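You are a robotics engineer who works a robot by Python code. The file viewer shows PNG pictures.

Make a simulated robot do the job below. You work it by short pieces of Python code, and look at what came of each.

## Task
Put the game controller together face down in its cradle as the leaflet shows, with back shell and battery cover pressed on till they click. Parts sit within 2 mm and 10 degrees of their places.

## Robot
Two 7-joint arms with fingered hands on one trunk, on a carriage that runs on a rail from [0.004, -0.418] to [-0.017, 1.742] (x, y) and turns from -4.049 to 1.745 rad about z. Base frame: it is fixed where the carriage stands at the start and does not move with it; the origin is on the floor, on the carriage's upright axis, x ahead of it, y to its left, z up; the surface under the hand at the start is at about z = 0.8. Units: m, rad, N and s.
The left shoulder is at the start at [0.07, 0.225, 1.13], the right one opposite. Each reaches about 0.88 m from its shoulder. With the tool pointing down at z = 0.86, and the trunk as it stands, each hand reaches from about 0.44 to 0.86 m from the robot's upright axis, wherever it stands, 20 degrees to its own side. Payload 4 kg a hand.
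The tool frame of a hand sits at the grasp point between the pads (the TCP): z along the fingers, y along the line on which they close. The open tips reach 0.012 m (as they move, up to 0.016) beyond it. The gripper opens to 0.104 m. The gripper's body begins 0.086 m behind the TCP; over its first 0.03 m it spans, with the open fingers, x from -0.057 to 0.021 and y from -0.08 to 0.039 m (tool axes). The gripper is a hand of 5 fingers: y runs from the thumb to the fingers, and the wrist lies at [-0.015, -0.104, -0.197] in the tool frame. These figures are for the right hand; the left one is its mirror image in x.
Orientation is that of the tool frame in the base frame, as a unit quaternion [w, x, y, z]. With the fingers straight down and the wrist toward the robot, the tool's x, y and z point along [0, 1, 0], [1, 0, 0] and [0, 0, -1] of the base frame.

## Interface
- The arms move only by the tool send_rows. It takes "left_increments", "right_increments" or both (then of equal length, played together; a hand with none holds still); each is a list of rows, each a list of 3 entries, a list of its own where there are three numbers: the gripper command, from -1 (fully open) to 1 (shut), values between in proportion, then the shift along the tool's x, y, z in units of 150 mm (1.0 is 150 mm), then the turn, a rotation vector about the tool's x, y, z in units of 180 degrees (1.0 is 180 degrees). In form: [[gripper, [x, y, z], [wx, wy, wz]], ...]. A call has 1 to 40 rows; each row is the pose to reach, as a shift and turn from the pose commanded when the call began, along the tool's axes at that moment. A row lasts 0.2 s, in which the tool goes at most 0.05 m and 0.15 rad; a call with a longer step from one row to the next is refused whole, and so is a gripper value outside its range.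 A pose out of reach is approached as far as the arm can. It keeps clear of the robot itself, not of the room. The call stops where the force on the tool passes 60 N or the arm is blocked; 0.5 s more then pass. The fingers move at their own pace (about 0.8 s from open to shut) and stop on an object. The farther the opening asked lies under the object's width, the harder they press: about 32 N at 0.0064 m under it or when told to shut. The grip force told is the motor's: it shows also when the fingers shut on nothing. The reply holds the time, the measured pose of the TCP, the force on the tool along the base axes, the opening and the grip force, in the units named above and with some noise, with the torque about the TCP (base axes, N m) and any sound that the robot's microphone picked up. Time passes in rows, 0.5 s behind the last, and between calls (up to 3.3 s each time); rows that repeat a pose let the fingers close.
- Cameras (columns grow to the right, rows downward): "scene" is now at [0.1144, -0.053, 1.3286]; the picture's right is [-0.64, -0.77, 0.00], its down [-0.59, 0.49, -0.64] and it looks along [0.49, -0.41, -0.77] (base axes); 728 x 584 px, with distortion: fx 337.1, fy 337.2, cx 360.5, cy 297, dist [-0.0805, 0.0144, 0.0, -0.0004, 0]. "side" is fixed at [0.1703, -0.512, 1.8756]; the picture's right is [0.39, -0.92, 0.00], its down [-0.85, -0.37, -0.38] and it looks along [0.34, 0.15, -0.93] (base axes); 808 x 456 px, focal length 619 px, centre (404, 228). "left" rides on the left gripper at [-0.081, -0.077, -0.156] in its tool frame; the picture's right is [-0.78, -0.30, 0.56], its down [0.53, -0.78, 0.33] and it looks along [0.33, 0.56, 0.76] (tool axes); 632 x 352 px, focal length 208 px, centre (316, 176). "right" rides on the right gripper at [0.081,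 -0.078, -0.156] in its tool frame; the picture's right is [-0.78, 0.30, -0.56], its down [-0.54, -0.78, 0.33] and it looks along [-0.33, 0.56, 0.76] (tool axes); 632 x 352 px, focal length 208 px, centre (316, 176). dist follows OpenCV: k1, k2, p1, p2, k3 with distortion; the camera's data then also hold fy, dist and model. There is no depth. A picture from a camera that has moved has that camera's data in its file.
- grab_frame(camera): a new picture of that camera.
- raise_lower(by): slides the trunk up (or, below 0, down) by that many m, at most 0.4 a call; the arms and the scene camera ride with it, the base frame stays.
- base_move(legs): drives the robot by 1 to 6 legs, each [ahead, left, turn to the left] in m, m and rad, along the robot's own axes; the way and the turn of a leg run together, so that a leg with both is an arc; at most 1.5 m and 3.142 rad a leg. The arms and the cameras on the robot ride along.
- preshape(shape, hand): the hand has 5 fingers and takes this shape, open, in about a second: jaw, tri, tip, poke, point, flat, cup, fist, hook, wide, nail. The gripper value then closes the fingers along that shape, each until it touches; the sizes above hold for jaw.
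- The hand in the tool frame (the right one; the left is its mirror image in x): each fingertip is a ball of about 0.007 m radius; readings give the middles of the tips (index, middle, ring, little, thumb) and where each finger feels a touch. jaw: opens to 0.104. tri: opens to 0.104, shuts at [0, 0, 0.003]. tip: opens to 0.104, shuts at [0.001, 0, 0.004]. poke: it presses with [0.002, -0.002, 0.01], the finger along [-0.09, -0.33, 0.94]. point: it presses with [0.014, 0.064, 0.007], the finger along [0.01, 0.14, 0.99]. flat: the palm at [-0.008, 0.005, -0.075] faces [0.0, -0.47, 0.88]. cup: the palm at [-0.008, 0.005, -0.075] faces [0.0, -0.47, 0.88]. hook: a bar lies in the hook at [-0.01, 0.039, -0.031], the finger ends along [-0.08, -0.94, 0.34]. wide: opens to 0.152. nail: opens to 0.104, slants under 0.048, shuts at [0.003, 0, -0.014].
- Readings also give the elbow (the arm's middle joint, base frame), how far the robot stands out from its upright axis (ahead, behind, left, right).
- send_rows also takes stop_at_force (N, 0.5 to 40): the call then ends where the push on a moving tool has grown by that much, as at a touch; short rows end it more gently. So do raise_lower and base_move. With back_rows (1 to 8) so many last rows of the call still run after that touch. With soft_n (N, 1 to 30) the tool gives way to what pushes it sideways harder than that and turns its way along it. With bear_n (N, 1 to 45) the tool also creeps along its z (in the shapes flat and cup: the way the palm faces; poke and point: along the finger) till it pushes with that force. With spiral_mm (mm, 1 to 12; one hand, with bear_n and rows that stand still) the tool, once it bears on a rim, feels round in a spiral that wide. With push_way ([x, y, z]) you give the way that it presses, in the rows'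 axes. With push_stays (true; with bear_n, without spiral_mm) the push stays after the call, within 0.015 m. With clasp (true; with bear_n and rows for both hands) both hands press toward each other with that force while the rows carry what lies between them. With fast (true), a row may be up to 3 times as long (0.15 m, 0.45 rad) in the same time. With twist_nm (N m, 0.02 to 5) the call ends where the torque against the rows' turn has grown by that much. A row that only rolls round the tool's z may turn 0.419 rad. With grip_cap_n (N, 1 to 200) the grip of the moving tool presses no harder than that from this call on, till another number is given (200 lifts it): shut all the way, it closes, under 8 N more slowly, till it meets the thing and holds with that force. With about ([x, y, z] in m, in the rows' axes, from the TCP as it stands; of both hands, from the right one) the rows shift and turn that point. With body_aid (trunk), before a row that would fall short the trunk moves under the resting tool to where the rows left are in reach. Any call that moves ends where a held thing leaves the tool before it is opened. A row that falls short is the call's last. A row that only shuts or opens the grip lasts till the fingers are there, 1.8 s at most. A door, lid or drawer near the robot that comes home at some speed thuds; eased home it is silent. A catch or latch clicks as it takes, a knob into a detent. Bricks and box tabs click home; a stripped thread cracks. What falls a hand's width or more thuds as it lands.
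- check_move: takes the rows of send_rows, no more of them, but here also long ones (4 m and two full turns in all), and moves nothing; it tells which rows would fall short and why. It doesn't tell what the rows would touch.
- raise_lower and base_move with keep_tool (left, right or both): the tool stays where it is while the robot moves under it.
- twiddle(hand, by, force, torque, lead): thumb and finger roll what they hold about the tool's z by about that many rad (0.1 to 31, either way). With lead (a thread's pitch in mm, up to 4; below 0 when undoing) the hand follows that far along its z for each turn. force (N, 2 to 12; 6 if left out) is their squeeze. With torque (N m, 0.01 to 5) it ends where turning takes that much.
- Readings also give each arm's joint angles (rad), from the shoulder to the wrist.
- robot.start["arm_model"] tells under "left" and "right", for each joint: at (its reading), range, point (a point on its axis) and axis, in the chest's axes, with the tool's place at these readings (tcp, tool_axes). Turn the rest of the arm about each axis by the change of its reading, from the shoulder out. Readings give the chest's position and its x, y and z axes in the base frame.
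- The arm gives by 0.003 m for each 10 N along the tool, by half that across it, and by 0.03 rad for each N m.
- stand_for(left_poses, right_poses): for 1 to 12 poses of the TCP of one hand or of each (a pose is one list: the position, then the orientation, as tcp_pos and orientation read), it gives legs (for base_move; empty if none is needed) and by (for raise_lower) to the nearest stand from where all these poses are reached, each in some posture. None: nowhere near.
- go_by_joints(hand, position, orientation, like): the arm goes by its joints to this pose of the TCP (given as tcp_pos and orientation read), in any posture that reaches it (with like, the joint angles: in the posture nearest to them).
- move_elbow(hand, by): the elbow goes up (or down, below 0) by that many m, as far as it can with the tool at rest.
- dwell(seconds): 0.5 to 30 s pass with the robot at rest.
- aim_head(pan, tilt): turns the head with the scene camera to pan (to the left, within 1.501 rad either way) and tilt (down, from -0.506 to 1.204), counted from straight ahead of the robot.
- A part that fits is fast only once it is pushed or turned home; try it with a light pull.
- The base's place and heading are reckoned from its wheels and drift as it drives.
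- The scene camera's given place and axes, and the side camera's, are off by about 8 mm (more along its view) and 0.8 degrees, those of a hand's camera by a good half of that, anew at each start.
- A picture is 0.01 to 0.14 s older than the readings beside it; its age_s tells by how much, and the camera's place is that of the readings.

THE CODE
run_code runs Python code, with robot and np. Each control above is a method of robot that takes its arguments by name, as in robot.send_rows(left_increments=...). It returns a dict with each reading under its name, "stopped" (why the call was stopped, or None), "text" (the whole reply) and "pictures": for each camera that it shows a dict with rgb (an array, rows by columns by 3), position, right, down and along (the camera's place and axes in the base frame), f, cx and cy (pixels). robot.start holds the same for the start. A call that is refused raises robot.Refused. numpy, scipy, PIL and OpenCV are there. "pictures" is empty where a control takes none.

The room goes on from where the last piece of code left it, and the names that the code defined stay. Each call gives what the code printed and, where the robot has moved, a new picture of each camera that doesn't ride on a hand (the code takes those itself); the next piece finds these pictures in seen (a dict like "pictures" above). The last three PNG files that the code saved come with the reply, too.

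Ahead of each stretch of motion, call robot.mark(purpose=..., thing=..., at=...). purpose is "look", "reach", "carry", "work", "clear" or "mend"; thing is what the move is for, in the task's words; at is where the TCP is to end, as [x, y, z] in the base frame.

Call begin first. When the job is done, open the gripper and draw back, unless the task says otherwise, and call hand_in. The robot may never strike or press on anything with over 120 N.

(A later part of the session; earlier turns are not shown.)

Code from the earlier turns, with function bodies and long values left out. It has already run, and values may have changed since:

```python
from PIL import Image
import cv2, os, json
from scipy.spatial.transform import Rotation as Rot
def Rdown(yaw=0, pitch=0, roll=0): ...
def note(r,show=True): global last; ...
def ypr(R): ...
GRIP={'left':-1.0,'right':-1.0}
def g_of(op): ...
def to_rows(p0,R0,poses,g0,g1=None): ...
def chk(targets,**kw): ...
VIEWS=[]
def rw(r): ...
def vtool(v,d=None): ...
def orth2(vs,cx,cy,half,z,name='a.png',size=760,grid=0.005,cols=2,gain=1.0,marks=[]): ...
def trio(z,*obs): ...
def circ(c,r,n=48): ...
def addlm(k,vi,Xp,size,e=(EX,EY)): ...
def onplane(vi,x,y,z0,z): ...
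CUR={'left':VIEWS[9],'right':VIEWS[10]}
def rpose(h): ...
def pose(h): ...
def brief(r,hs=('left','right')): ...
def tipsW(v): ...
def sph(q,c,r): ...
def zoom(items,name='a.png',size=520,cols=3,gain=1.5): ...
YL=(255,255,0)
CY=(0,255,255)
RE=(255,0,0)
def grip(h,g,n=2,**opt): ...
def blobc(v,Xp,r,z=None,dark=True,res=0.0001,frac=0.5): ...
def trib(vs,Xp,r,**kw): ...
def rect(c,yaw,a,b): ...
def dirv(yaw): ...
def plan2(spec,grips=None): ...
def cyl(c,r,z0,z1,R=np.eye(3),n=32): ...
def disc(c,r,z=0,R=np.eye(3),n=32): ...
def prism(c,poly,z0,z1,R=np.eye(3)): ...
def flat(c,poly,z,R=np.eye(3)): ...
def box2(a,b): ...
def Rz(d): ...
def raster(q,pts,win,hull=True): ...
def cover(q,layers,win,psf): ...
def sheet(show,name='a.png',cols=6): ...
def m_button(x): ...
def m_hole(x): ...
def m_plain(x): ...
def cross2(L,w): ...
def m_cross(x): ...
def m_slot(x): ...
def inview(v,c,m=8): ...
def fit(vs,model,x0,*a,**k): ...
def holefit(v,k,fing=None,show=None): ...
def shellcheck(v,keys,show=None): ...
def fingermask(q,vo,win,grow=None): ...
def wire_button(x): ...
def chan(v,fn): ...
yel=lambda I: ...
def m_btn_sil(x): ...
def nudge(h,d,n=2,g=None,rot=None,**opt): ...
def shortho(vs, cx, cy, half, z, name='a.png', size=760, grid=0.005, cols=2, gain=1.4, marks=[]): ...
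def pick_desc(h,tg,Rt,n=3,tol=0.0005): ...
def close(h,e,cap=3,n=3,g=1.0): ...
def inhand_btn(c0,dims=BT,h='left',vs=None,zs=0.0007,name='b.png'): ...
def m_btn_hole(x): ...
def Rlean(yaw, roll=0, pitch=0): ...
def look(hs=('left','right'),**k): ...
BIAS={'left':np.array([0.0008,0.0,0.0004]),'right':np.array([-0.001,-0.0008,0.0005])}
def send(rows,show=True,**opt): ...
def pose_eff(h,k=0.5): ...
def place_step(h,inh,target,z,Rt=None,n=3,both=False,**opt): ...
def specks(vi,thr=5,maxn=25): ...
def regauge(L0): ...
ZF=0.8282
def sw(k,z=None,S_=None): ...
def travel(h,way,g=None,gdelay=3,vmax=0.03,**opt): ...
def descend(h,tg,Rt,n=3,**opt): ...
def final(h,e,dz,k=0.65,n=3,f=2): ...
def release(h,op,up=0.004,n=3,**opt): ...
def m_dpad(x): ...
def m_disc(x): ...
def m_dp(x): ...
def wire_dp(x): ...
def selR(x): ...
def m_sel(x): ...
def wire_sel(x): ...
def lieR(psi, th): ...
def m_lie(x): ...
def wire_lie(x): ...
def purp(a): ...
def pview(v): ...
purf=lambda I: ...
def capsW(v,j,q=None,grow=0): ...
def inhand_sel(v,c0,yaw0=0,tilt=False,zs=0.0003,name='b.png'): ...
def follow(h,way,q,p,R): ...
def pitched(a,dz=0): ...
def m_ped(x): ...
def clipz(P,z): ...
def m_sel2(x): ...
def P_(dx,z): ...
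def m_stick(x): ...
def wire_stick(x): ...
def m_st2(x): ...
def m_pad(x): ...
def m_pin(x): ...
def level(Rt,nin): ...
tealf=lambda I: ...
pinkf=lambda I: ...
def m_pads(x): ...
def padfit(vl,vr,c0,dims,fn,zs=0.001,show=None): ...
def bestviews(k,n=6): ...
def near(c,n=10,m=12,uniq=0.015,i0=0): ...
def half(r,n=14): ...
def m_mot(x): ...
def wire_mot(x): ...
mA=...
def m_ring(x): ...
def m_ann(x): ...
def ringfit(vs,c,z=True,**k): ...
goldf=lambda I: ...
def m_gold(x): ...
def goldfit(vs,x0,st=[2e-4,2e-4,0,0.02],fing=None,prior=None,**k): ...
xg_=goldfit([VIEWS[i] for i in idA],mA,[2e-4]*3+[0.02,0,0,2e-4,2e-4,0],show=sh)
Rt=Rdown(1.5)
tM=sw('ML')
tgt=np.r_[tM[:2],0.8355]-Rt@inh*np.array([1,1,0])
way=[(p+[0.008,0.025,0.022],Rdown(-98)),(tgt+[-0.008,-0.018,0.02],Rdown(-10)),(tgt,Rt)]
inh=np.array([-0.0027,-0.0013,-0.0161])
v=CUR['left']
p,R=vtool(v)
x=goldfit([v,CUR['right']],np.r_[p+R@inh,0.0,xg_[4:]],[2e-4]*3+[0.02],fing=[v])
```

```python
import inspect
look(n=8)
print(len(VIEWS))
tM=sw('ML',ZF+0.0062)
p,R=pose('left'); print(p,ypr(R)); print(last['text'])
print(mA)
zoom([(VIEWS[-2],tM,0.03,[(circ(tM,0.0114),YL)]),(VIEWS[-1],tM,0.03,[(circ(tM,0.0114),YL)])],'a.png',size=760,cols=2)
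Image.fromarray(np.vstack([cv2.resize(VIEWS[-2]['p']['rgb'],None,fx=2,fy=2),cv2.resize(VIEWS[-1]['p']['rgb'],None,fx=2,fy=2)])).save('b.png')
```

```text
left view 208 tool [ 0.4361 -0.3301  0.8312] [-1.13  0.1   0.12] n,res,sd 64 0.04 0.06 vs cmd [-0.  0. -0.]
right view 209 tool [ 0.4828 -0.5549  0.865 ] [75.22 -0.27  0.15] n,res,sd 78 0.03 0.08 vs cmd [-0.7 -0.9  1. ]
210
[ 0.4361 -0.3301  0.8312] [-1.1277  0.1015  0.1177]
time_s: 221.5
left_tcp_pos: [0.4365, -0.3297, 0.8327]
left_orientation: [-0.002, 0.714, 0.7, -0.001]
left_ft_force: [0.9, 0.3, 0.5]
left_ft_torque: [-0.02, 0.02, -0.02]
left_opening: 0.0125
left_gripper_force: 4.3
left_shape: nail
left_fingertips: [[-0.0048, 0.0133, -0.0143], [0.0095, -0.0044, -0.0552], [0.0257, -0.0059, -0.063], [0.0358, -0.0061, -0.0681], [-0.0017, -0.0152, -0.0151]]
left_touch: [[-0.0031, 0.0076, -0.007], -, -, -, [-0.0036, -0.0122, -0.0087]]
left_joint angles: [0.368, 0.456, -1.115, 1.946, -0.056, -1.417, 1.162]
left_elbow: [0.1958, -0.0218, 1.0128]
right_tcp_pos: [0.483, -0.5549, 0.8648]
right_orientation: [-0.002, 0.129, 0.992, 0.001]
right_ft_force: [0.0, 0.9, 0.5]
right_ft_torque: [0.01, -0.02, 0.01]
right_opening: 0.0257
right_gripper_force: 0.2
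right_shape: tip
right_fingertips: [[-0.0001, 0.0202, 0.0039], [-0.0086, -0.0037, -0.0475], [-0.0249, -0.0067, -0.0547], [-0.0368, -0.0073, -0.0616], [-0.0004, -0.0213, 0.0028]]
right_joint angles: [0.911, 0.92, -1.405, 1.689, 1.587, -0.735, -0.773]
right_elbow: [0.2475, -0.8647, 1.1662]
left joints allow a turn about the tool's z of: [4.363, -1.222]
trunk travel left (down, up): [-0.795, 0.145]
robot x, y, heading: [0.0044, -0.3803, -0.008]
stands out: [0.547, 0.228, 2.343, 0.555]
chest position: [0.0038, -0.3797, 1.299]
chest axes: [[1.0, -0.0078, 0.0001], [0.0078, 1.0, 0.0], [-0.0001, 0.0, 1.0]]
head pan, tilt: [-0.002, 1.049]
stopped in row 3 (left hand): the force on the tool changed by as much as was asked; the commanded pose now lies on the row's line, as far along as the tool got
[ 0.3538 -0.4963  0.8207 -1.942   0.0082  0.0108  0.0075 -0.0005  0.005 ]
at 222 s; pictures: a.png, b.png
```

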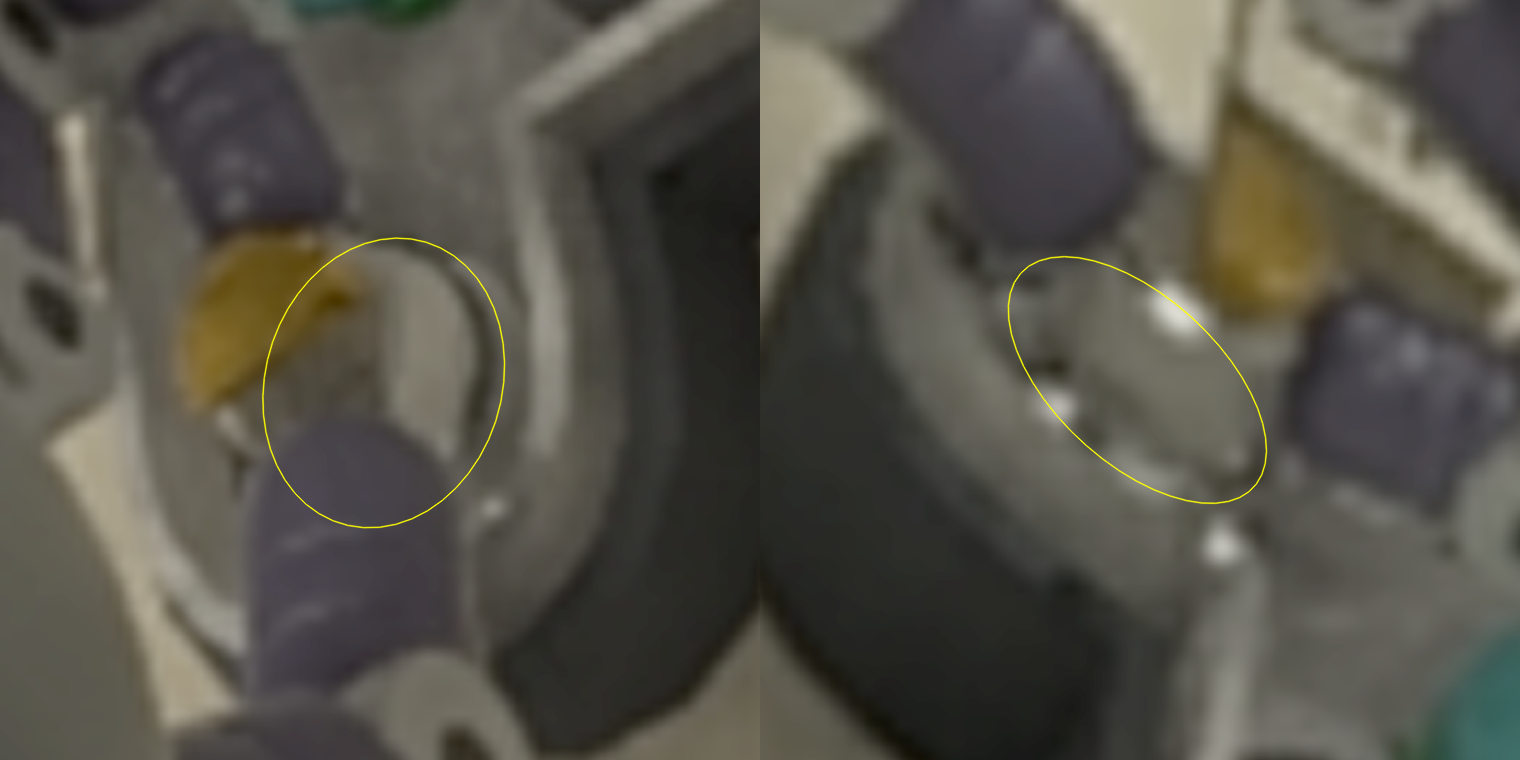

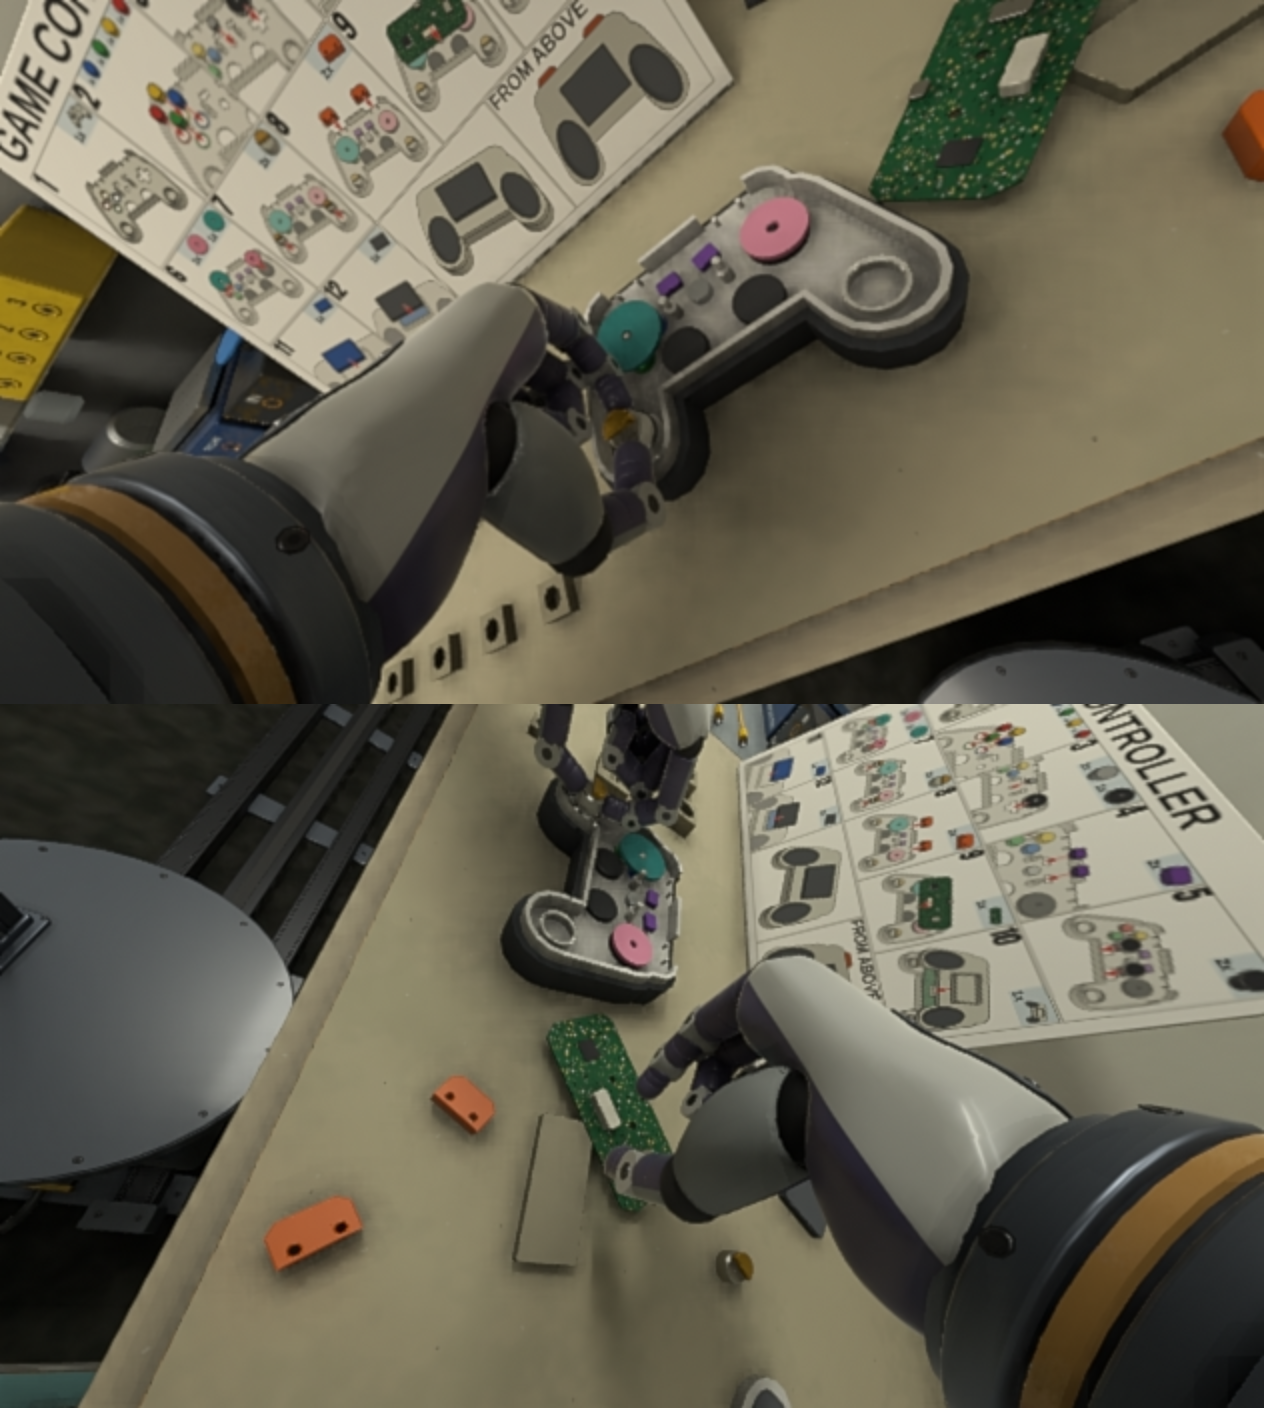

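```python
vl,vr=VIEWS[-2],VIEWS[-1]
p,R=vtool(vl); c0=p+R@np.array([-0.0027,-0.0013,-0.0161]); print(c0,(c0-sw('ML',c0[2]))*1000)
x0=np.r_[c0,0.0,mA[4:9],0,0]
sh=[]
xm=fit([vl,vr],m_mot,x0,[2e-4,2e-4,2e-4,0.02,0,0,0,0,0,0.01,0.01],prior=[.003,.003,.004,.3,1,1,1,1,1,.08,.08],fing=[vl],show=sh,iters=14,margin=1.5)
print((xm[:3]-sw('ML'))*1000)
Image.fromarray(np.hstack(sh)).save('b.png')
rg=[(circ(tM,0.0114),YL),(circ(tM,0.0098),YL)]
zoom([(vl,xm[:3],0.022,wire_mot(xm)+rg),(vr,xm[:3],0.022,wire_mot(xm)+rg),(vl,xm[:3],0.022,wire_mot(x0)+rg),(vr,xm[:3],0.022,wire_mot(x0)+rg)],'a.png',size=640,cols=2)
```

```text
[ 0.4348 -0.3328  0.8473] [ 0.2937 -1.1699  0.    ]
fit [0.43417, -0.33237, 0.84662, 0.10697, 0.0082, 0.01083, 0.00748, -0.00047, 0.00504, -0.09297, -0.08317] sd [0.15, 0.16, 0.28, 27.42, 0.0, 0.0, 0.0, 0.0, 0.0, 9.86, 10.42] rms [np.float64(4.9), np.float64(6.4)]
[-0.3507 -0.7484 18.4158]
at 222 s; pictures: b.png, a.png
```

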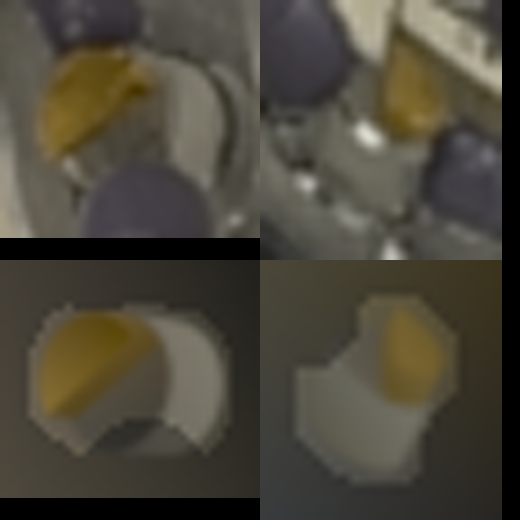

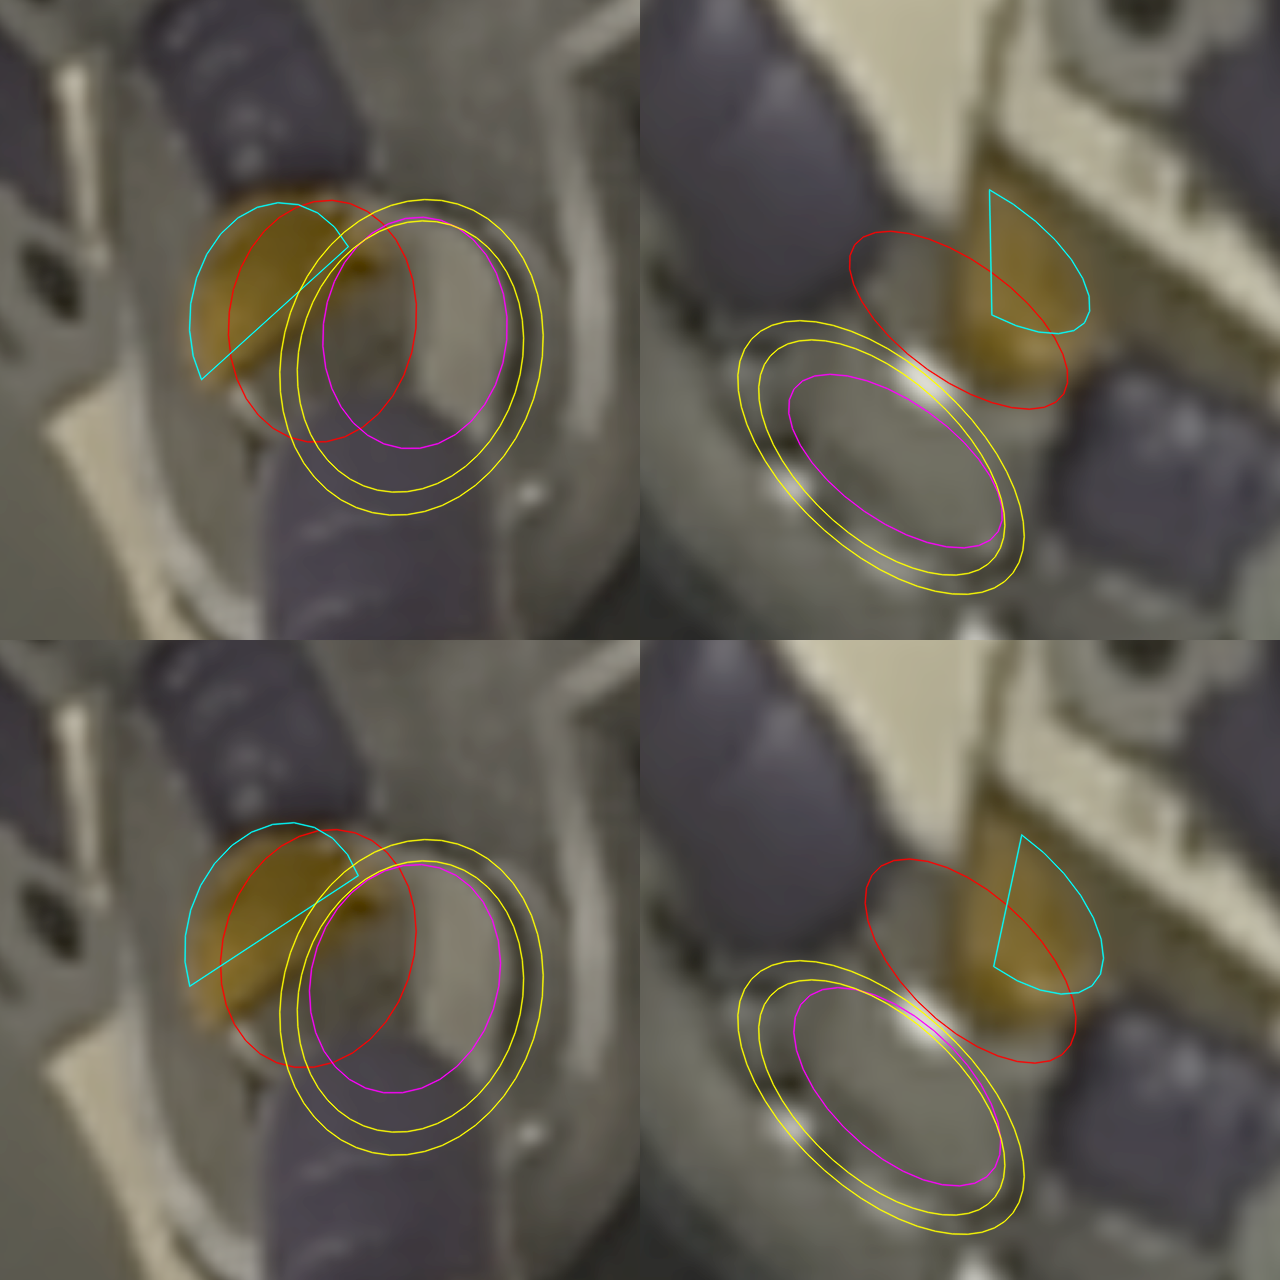

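```python
robot.mark(purpose='carry',thing='motor',at=[0.4361,-0.3289,0.8312])
r=nudge('left',[0.0001,0.0012,0.0],n=2)
look(n=6)
vl,vr=VIEWS[-2],VIEWS[-1]
p,R=vtool(vl); c0=p+R@np.array([-0.0027,-0.0013,-0.0161]); print(c0,(c0-sw('ML',c0[2]))*1000)
x0=np.r_[c0,0.0,mA[4:9],0,0]
xm=fit([vl,vr],m_mot,x0,[2e-4,2e-4,2e-4,0.02,0,0,0,0,0,0.01,0.01],prior=[.003,.003,.004,.3,1,1,1,1,1,.08,.08],fing=[vl],iters=14,margin=1.5)
print((xm[:3]-sw('ML'))*1000)
zoom([(vl,xm[:3],0.022,wire_mot(xm)+rg),(vr,xm[:3],0.022,wire_mot(xm)+rg),(vl,xm[:3],0.022,[]),(vr,xm[:3],0.022,[])],'a.png',size=640,cols=2)
```

```text
t 222.4 stopped: None
  left [0.4343, -0.3273, 0.831] F [0.4, 0.0, 1.2] T [0.01, 0.02, -0.03] open 0.0114 gf 4.3 tips [-0.0036, 0.0119, -0.0139] [-0.0033, -0.0145, -0.0145]
  > left_touch: [[-0.0045, 0.0072, -0.0082], -, -, -, [-0.0034, -0.0119, -0.0076]]
left view 210 tool [ 0.4357 -0.3288  0.8307] [-1.11  0.11  0.12] n,res,sd 61 0.04 0.06 vs cmd [-0.6  0.1 -0.5]
right view 211 tool [ 0.4828 -0.5549  0.8651] [75.22 -0.28  0.14] n,res,sd 79 0.03 0.08 vs cmd [-0.7 -0.9  1.1]
[ 0.4344 -0.3315  0.8468] [-0.1705  0.1369  0.    ]
fit [0.43435, -0.33227, 0.84573, 0.18282, 0.0082, 0.01083, 0.00748, -0.00047, 0.00504, -0.21571, -0.02052] sd [0.18, 0.18, 0.31, 47.22, 0.0, 0.0, 0.0, 0.0, 0.0, 10.43, 15.07] rms [np.float64(5.0), np.float64(6.5)]
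[-0.1791 -0.6456 17.5261]
at 222 s; pictures: scene, side, a.png
```

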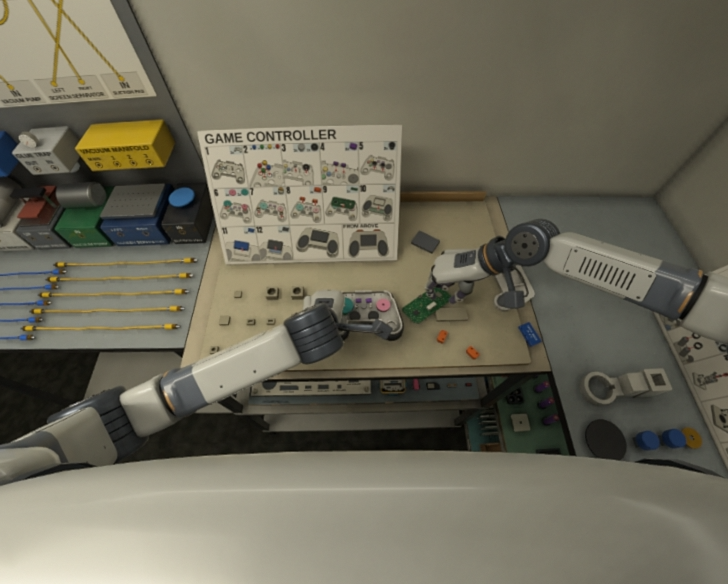

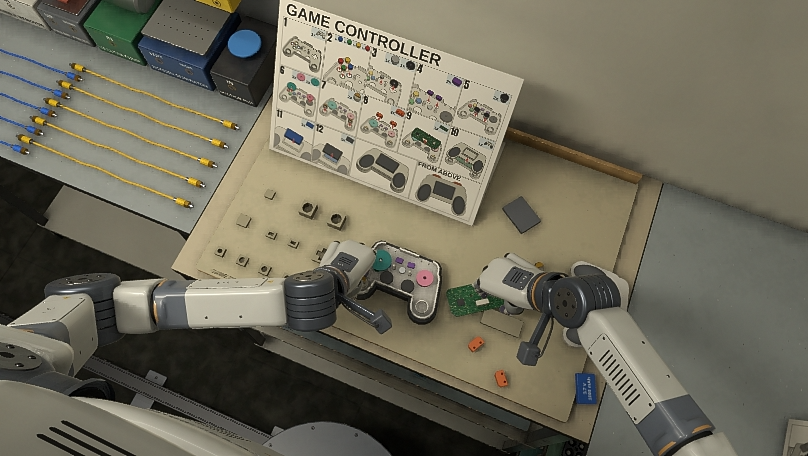

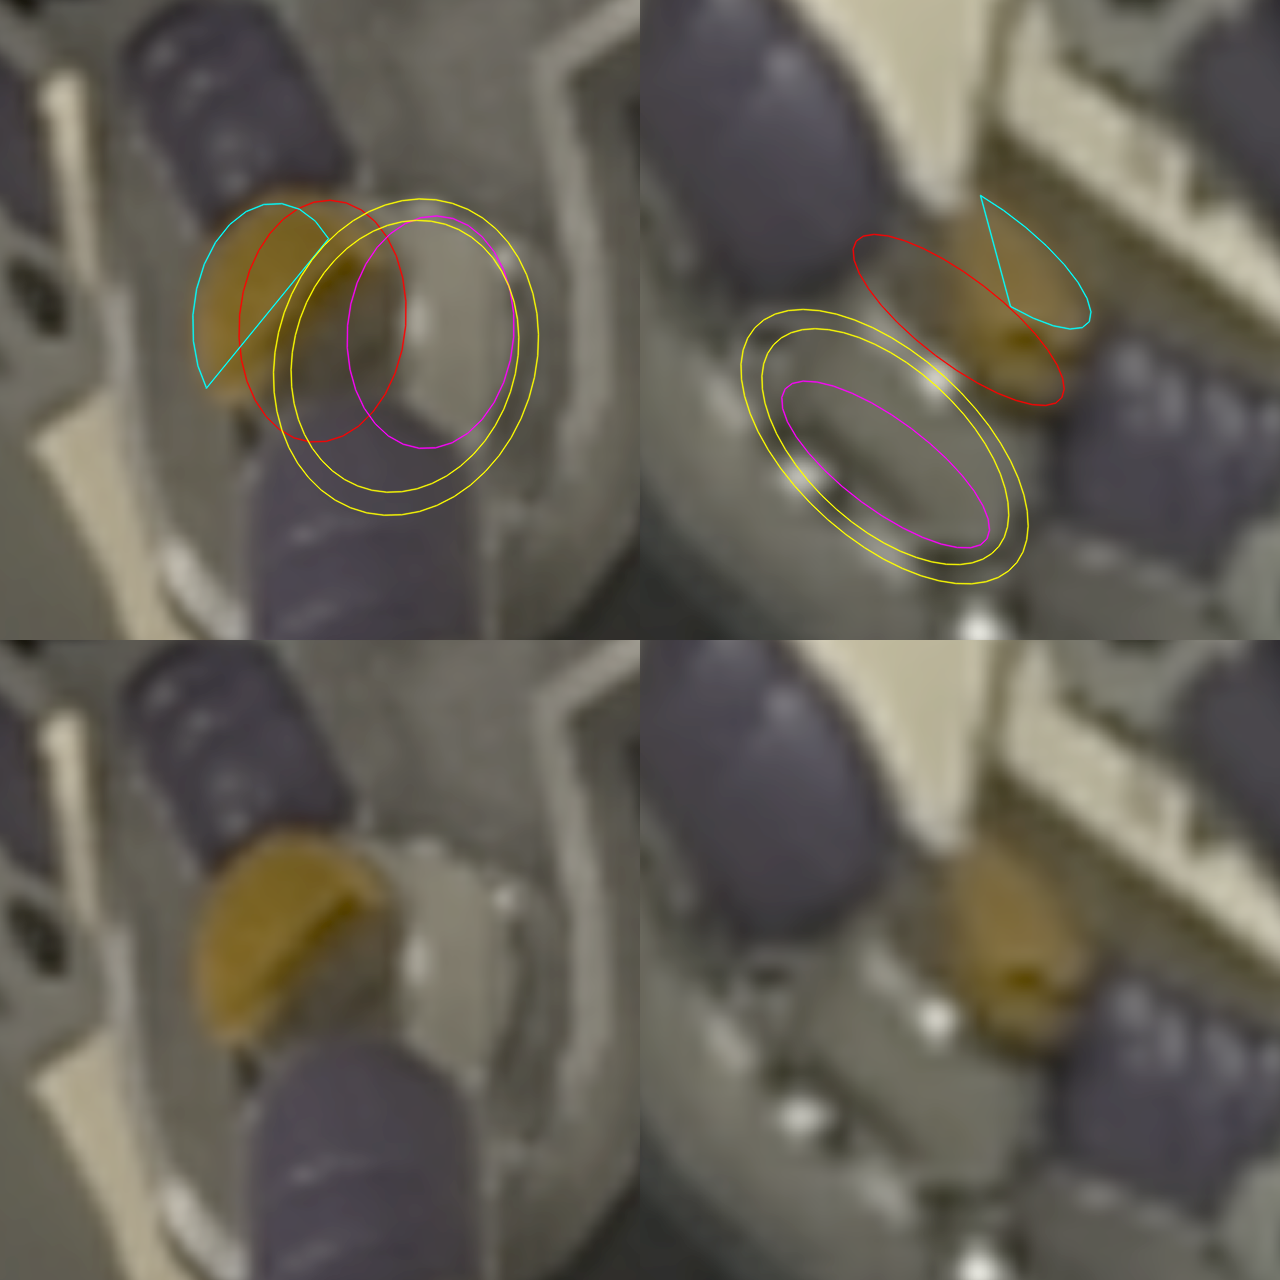

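```python
r=nudge('left',[0.0002,0.0019,0.0005],n=2)
look(n=6)
def motlook(key='ML',x0=None,hf=None,vs=None):
    vl,vr=(VIEWS[-2],VIEWS[-1]) if vs is None else vs
    tM=sw(key,ZF+0.0062); rg=[(circ(tM,0.0114),YL),(circ(tM,0.0098),YL)]
    xm=fit([vl,vr],m_mot,x0,[2e-4,2e-4,2e-4,0.02,0,0,0,0,0,0.01,0.01],prior=[.003,.003,.004,.3,1,1,1,1,1,.15,.15],fing=[vl if key=='ML' else vr],iters=16,margin=1.5)
    Q=Rot.from_rotvec([xm[9],xm[10],0]).as_matrix()
    print('top',(xm[:3]-sw(key))*1000,'foot',(xm[:3]+Q@[0,0,-0.0108]-sw(key))*1000,'yaw',np.degrees(xm[3]),'tilt',np.degrees(xm[9:]))
    zoom([(vl,tM+[0,0,.008],0.022,wire_mot(xm)+rg),(vr,tM+[0,0,.008],0.022,wire_mot(xm)+rg),(vl,tM+[0,0,.008],0.022,[]),(vr,tM+[0,0,.008],0.022,[])],'a.png',size=640,cols=2)
    return xm
x0=xm.copy(); x0[1]+=0.001
xm=motlook('ML',x0)
```

```text
t 223.2 stopped: None
  left [0.4353, -0.3256, 0.8319] F [0.7, 0.1, 0.9] T [0.0, 0.06, 0.0] open 0.0113 gf 3.6 tips [-0.0036, 0.0119, -0.0139] [-0.0033, -0.0145, -0.0145]
  > left_touch: [[-0.0042, 0.0084, -0.0075], -, -, -, [-0.0035, -0.01, -0.008]]
left view 212 tool [ 0.4359 -0.3266  0.8309] [-1.1   0.11  0.14] n,res,sd 62 0.03 0.06 vs cmd [-0.5  0.4 -0.8]
right view 213 tool [ 0.4829 -0.5549  0.865 ] [75.22 -0.27  0.15] n,res,sd 77 0.02 0.08 vs cmd [-0.7 -0.9  1. ]
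fit [0.4347, -0.32985, 0.84514, 0.2429, 0.0082, 0.01083, 0.00748, -0.00047, 0.00504, -0.23876, -0.10904] sd [0.17, 0.17, 0.3, 30.05, 0.0, 0.0, 0.0, 0.0, 0.0, 14.54, 15.49] rms [np.float64(4.8), np.float64(5.7)]
top [ 0.1785  1.7761 16.9448] foot [ 1.3427 -0.773   6.5147] yaw 13.916950978773974 tilt [-13.6798  -6.2476]
at 223 s; pictures: scene, side, a.png
```

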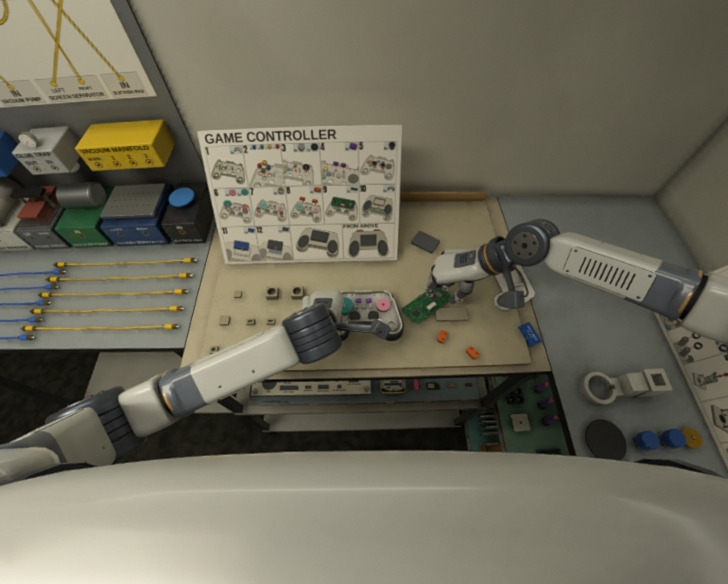

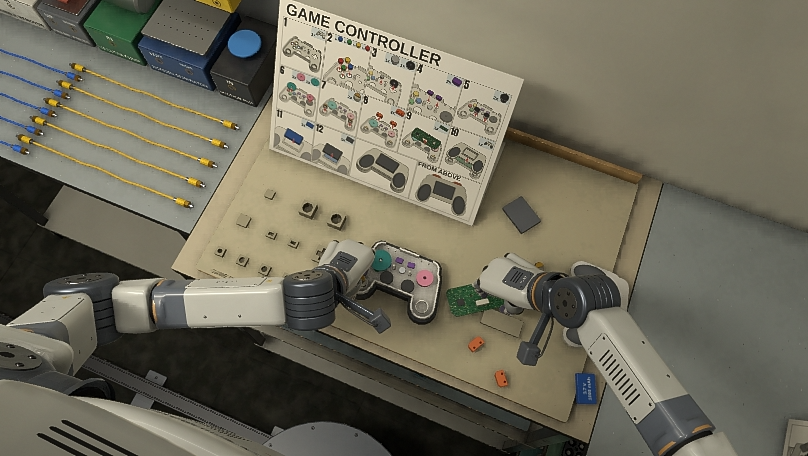

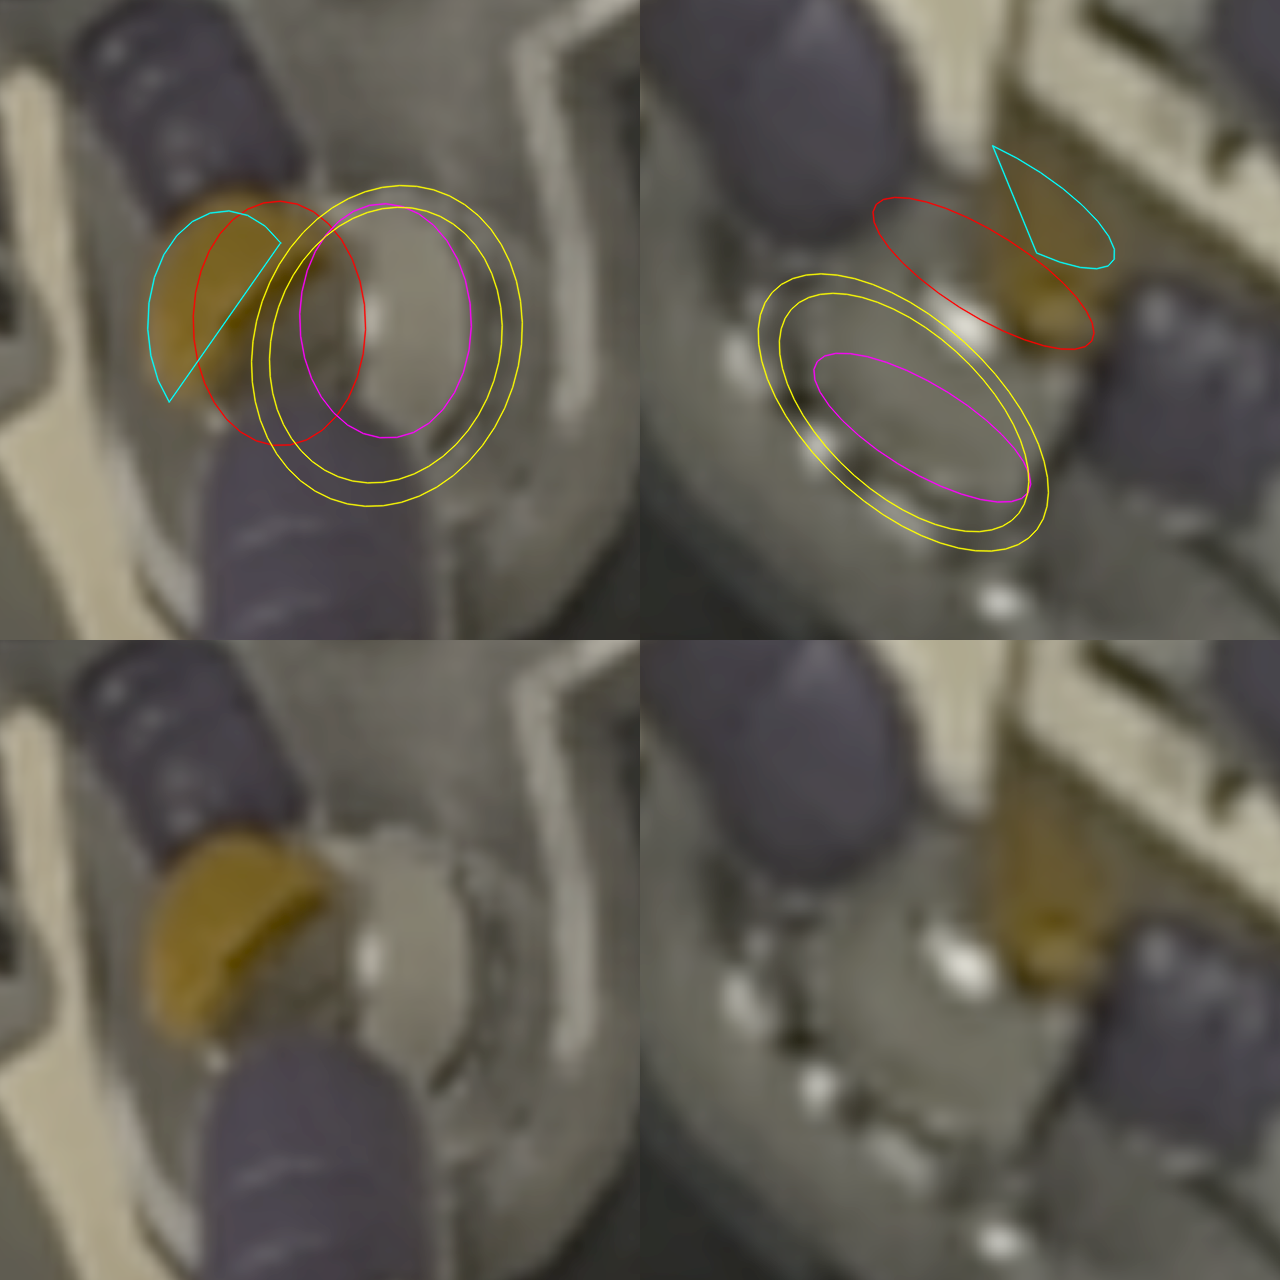

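```python
vl,vr=VIEWS[-2],VIEWS[-1]
its=[]
for yw in [0,7,14]:
    x0=xm.copy(); x0[3]=np.radians(yw); x0[10]=-0.03
    x=fit([vl,vr],m_mot,x0,[2e-4,2e-4,2e-4,0,0,0,0,0,0,0.01,0.01],prior=[.003,.003,.004,.3,1,1,1,1,1,.15,.15],fing=[vl],iters=12,margin=1.5)
    Q=Rot.from_rotvec([x[9],x[10],0]).as_matrix(); Rr=Q@Rz(yw); cl=lambda a:np.vstack([a,a[:1]])
    its.append((vl,x[:3],0.014,[(cl(flat(x[:3],half(x[6]),x[8],Rr)),CY),(cl(flat(x[:3],half(x[6]),0,Rr)),RE)]))
its+=[(VIEWS[i],xm[:3],0.014,[]) for i in (208,210,212)]
zoom(its,'a.png',size=500,cols=3)
sh=[]
xg=fit([chan(vl,goldf)],m_gold,xm,[2e-4,2e-4,0,0.02,0,0,0,0,0,0,0],fing=[vl],show=sh,iters=12,margin=1.5); print(np.degrees(xg[3]))
Image.fromarray(np.hstack(sh)).save('b.png')
```

```text
fit [0.43502, -0.32982, 0.84519, 0.0, 0.0082, 0.01083, 0.00748, -0.00047, 0.00504, -0.29586, -0.05498] sd [0.16, 0.15, 0.26, 0.0, 0.0, 0.0, 0.0, 0.0, 0.0, 11.95, 13.33] rms [np.float64(5.1), np.float64(5.5)]
fit [0.4347, -0.32997, 0.84547, 0.12217, 0.0082, 0.01083, 0.00748, -0.00047, 0.00504, -0.2519, -0.0895] sd [0.18, 0.15, 0.29, 0.0, 0.0, 0.0, 0.0, 0.0, 0.0, 12.34, 15.13] rms [np.float64(4.9), np.float64(5.6)]
fit [0.43466, -0.32988, 0.84525, 0.24435, 0.0082, 0.01083, 0.00748, -0.00047, 0.00504, -0.23963, -0.11047] sd [0.17, 0.17, 0.3, 0.0, 0.0, 0.0, 0.0, 0.0, 0.0, 13.41, 17.88] rms [np.float64(4.8), np.float64(5.6)]
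fit [0.43488, -0.32986, 0.84514, 0.26618, 0.0082, 0.01083, 0.00748, -0.00047, 0.00504, -0.23876, -0.10904] sd [0.03, 0.03, 0.0, 6.26, 0.0, 0.0, 0.0, 0.0, 0.0, 0.0, 0.0] rms [np.float64(10.0)]
15.251211160234421
at 223 s; pictures: a.png, b.png
```

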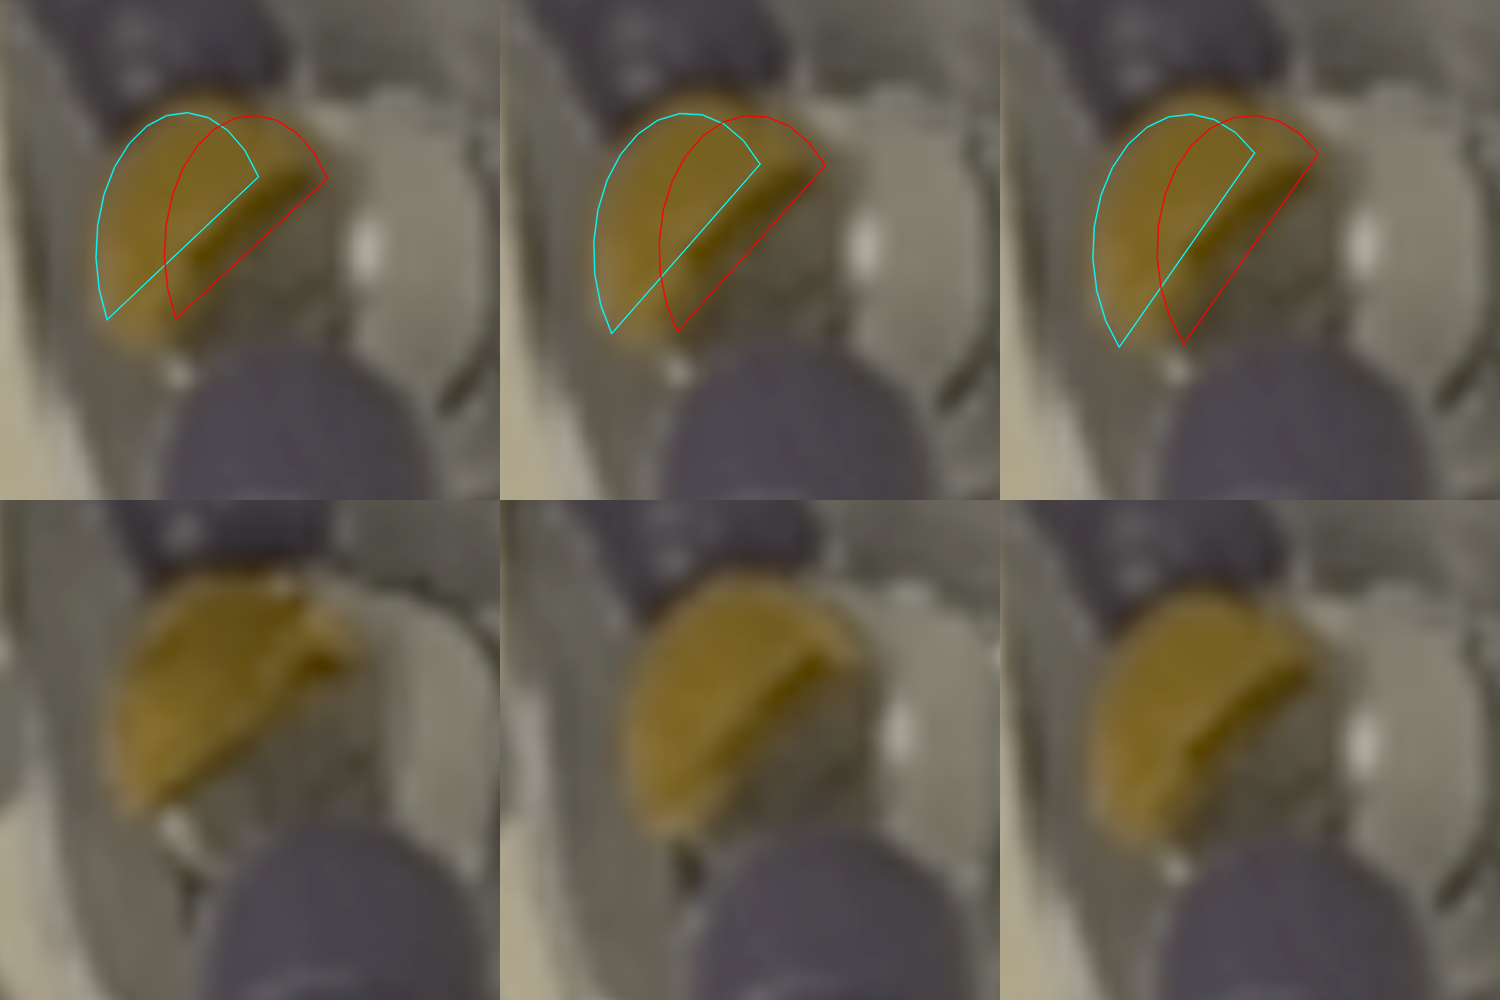

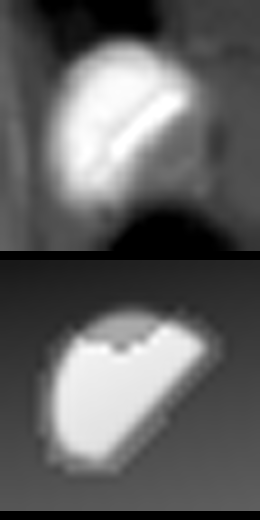

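```python
p,R=pose('left'); foot=sw('ML')+[0.0008,-0.0008,0.007]; Qz=Rz(-9)
p1=foot+Qz@(p-foot)+[-0.0004,0.0003,0.0002]
r=nudge('left',p1-p,n=2,rot=Qz)
look(n=6)
x0=xm.copy(); x0[3]=0.03
xm=motlook('ML',x0)
```

```text
t 224.1 stopped: None
  left [0.4357, -0.326, 0.8323] F [0.1, 0.0, 0.7] T [0.02, -0.01, 0.0] open 0.0107 gf 2.7 tips [-0.0028, 0.0109, -0.0141] [-0.0033, -0.0145, -0.0145]
  > left_touch: [[-0.0046, 0.0083, -0.0072], -, -, -, [-0.006, -0.01, -0.0082]]
left view 214 tool [ 0.4361 -0.327   0.8314] [-9.85 -0.23  0.27] n,res,sd 65 0.04 0.07 vs cmd [-0.8 -0.1 -0.5]
right view 215 tool [ 0.4829 -0.5549  0.865 ] [75.22 -0.27  0.16] n,res,sd 79 0.03 0.08 vs cmd [-0.6 -0.9  1. ]
fit [0.43381, -0.33091, 0.84457, -0.0026, 0.0082, 0.01083, 0.00748, -0.00047, 0.00504, -0.29079, 0.02237] sd [0.18, 0.16, 0.29, 25.95, 0.0, 0.0, 0.0, 0.0, 0.0, 12.93, 15.87] rms [np.float64(5.4), np.float64(7.2)]
top [-0.7121  0.7133 16.3683] foot [-0.9503 -2.383   6.0243] yaw -0.1487612594750301 tilt [-16.6612   1.2818]
at 224 s; pictures: scene, side, a.png
```

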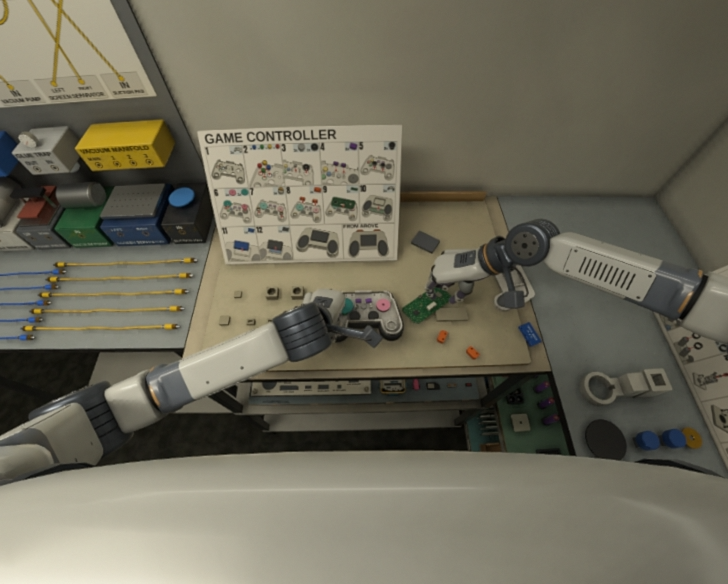

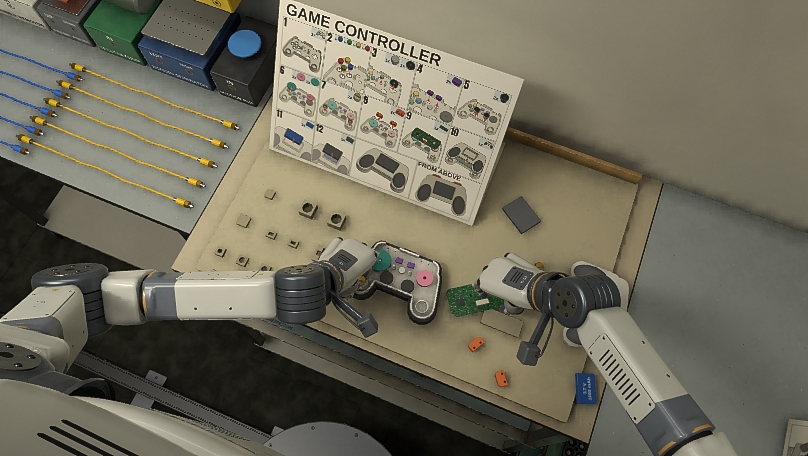

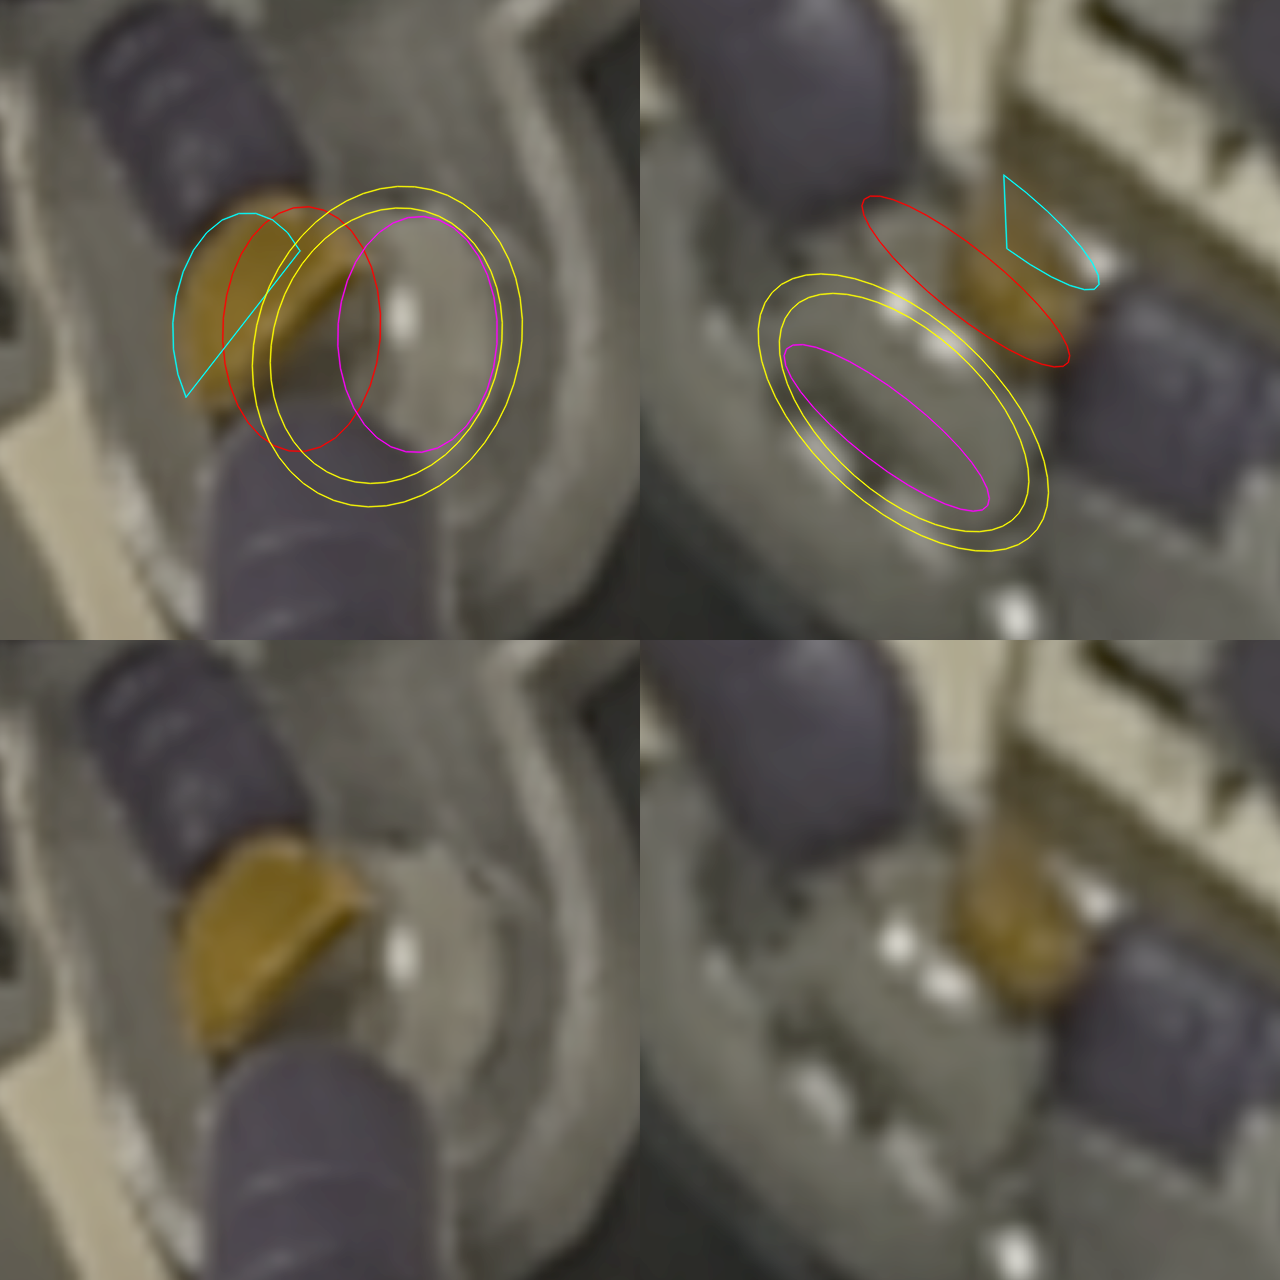

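```python
p,R=pose('left'); d=np.array([0.0008,0.0021,0.0])
rows=to_rows(p,R,[(p+d,R),(p+d,R)],GRIP['left'])+to_rows(p,R,[(p+d,R),(p+d+[0.0005,0,0.001],R),(p+d+[0.001,0,0.004],R)],g_of(0.019))
r=send({'left_increments':rows})
look(n=6)
x0=np.r_[sw('ML',ZF+0.0108),0,mA[4:9],0,0]
xm=motlook('ML',x0)
```

```text
t 226.1 stopped: None
  left [0.4371, -0.3229, 0.8352] F [0.2, -0.6, 0.5] T [-0.04, 0.02, 0.01] open 0.0198 gf 0.0 tips [-0.0023, 0.0177, -0.0134] [-0.0021, -0.0182, -0.0148]
left view 216 tool [ 0.4377 -0.3245  0.8349] [-9.75 -0.22  0.24] n,res,sd 62 0.03 0.08 vs cmd [-1.1  0.2 -1. ]
right view 217 tool [ 0.4829 -0.5549  0.865 ] [75.22 -0.27  0.15] n,res,sd 78 0.03 0.08 vs cmd [-0.6 -0.9  1. ]
fit [0.43381, -0.33104, 0.83907, -0.0454, 0.0082, 0.01083, 0.00748, -0.00047, 0.00504, -0.10222, 0.01506] sd [0.14, 0.14, 0.24, 25.39, 0.0, 0.0, 0.0, 0.0, 0.0, 14.99, 16.75] rms [np.float64(5.4), np.float64(7.0)]
top [-0.713   0.5861 10.8694] foot [-0.8754 -0.5159  0.127 ] yaw -2.6013653386471756 tilt [-5.8568  0.8631]
at 226 s; pictures: scene, side, a.png
```

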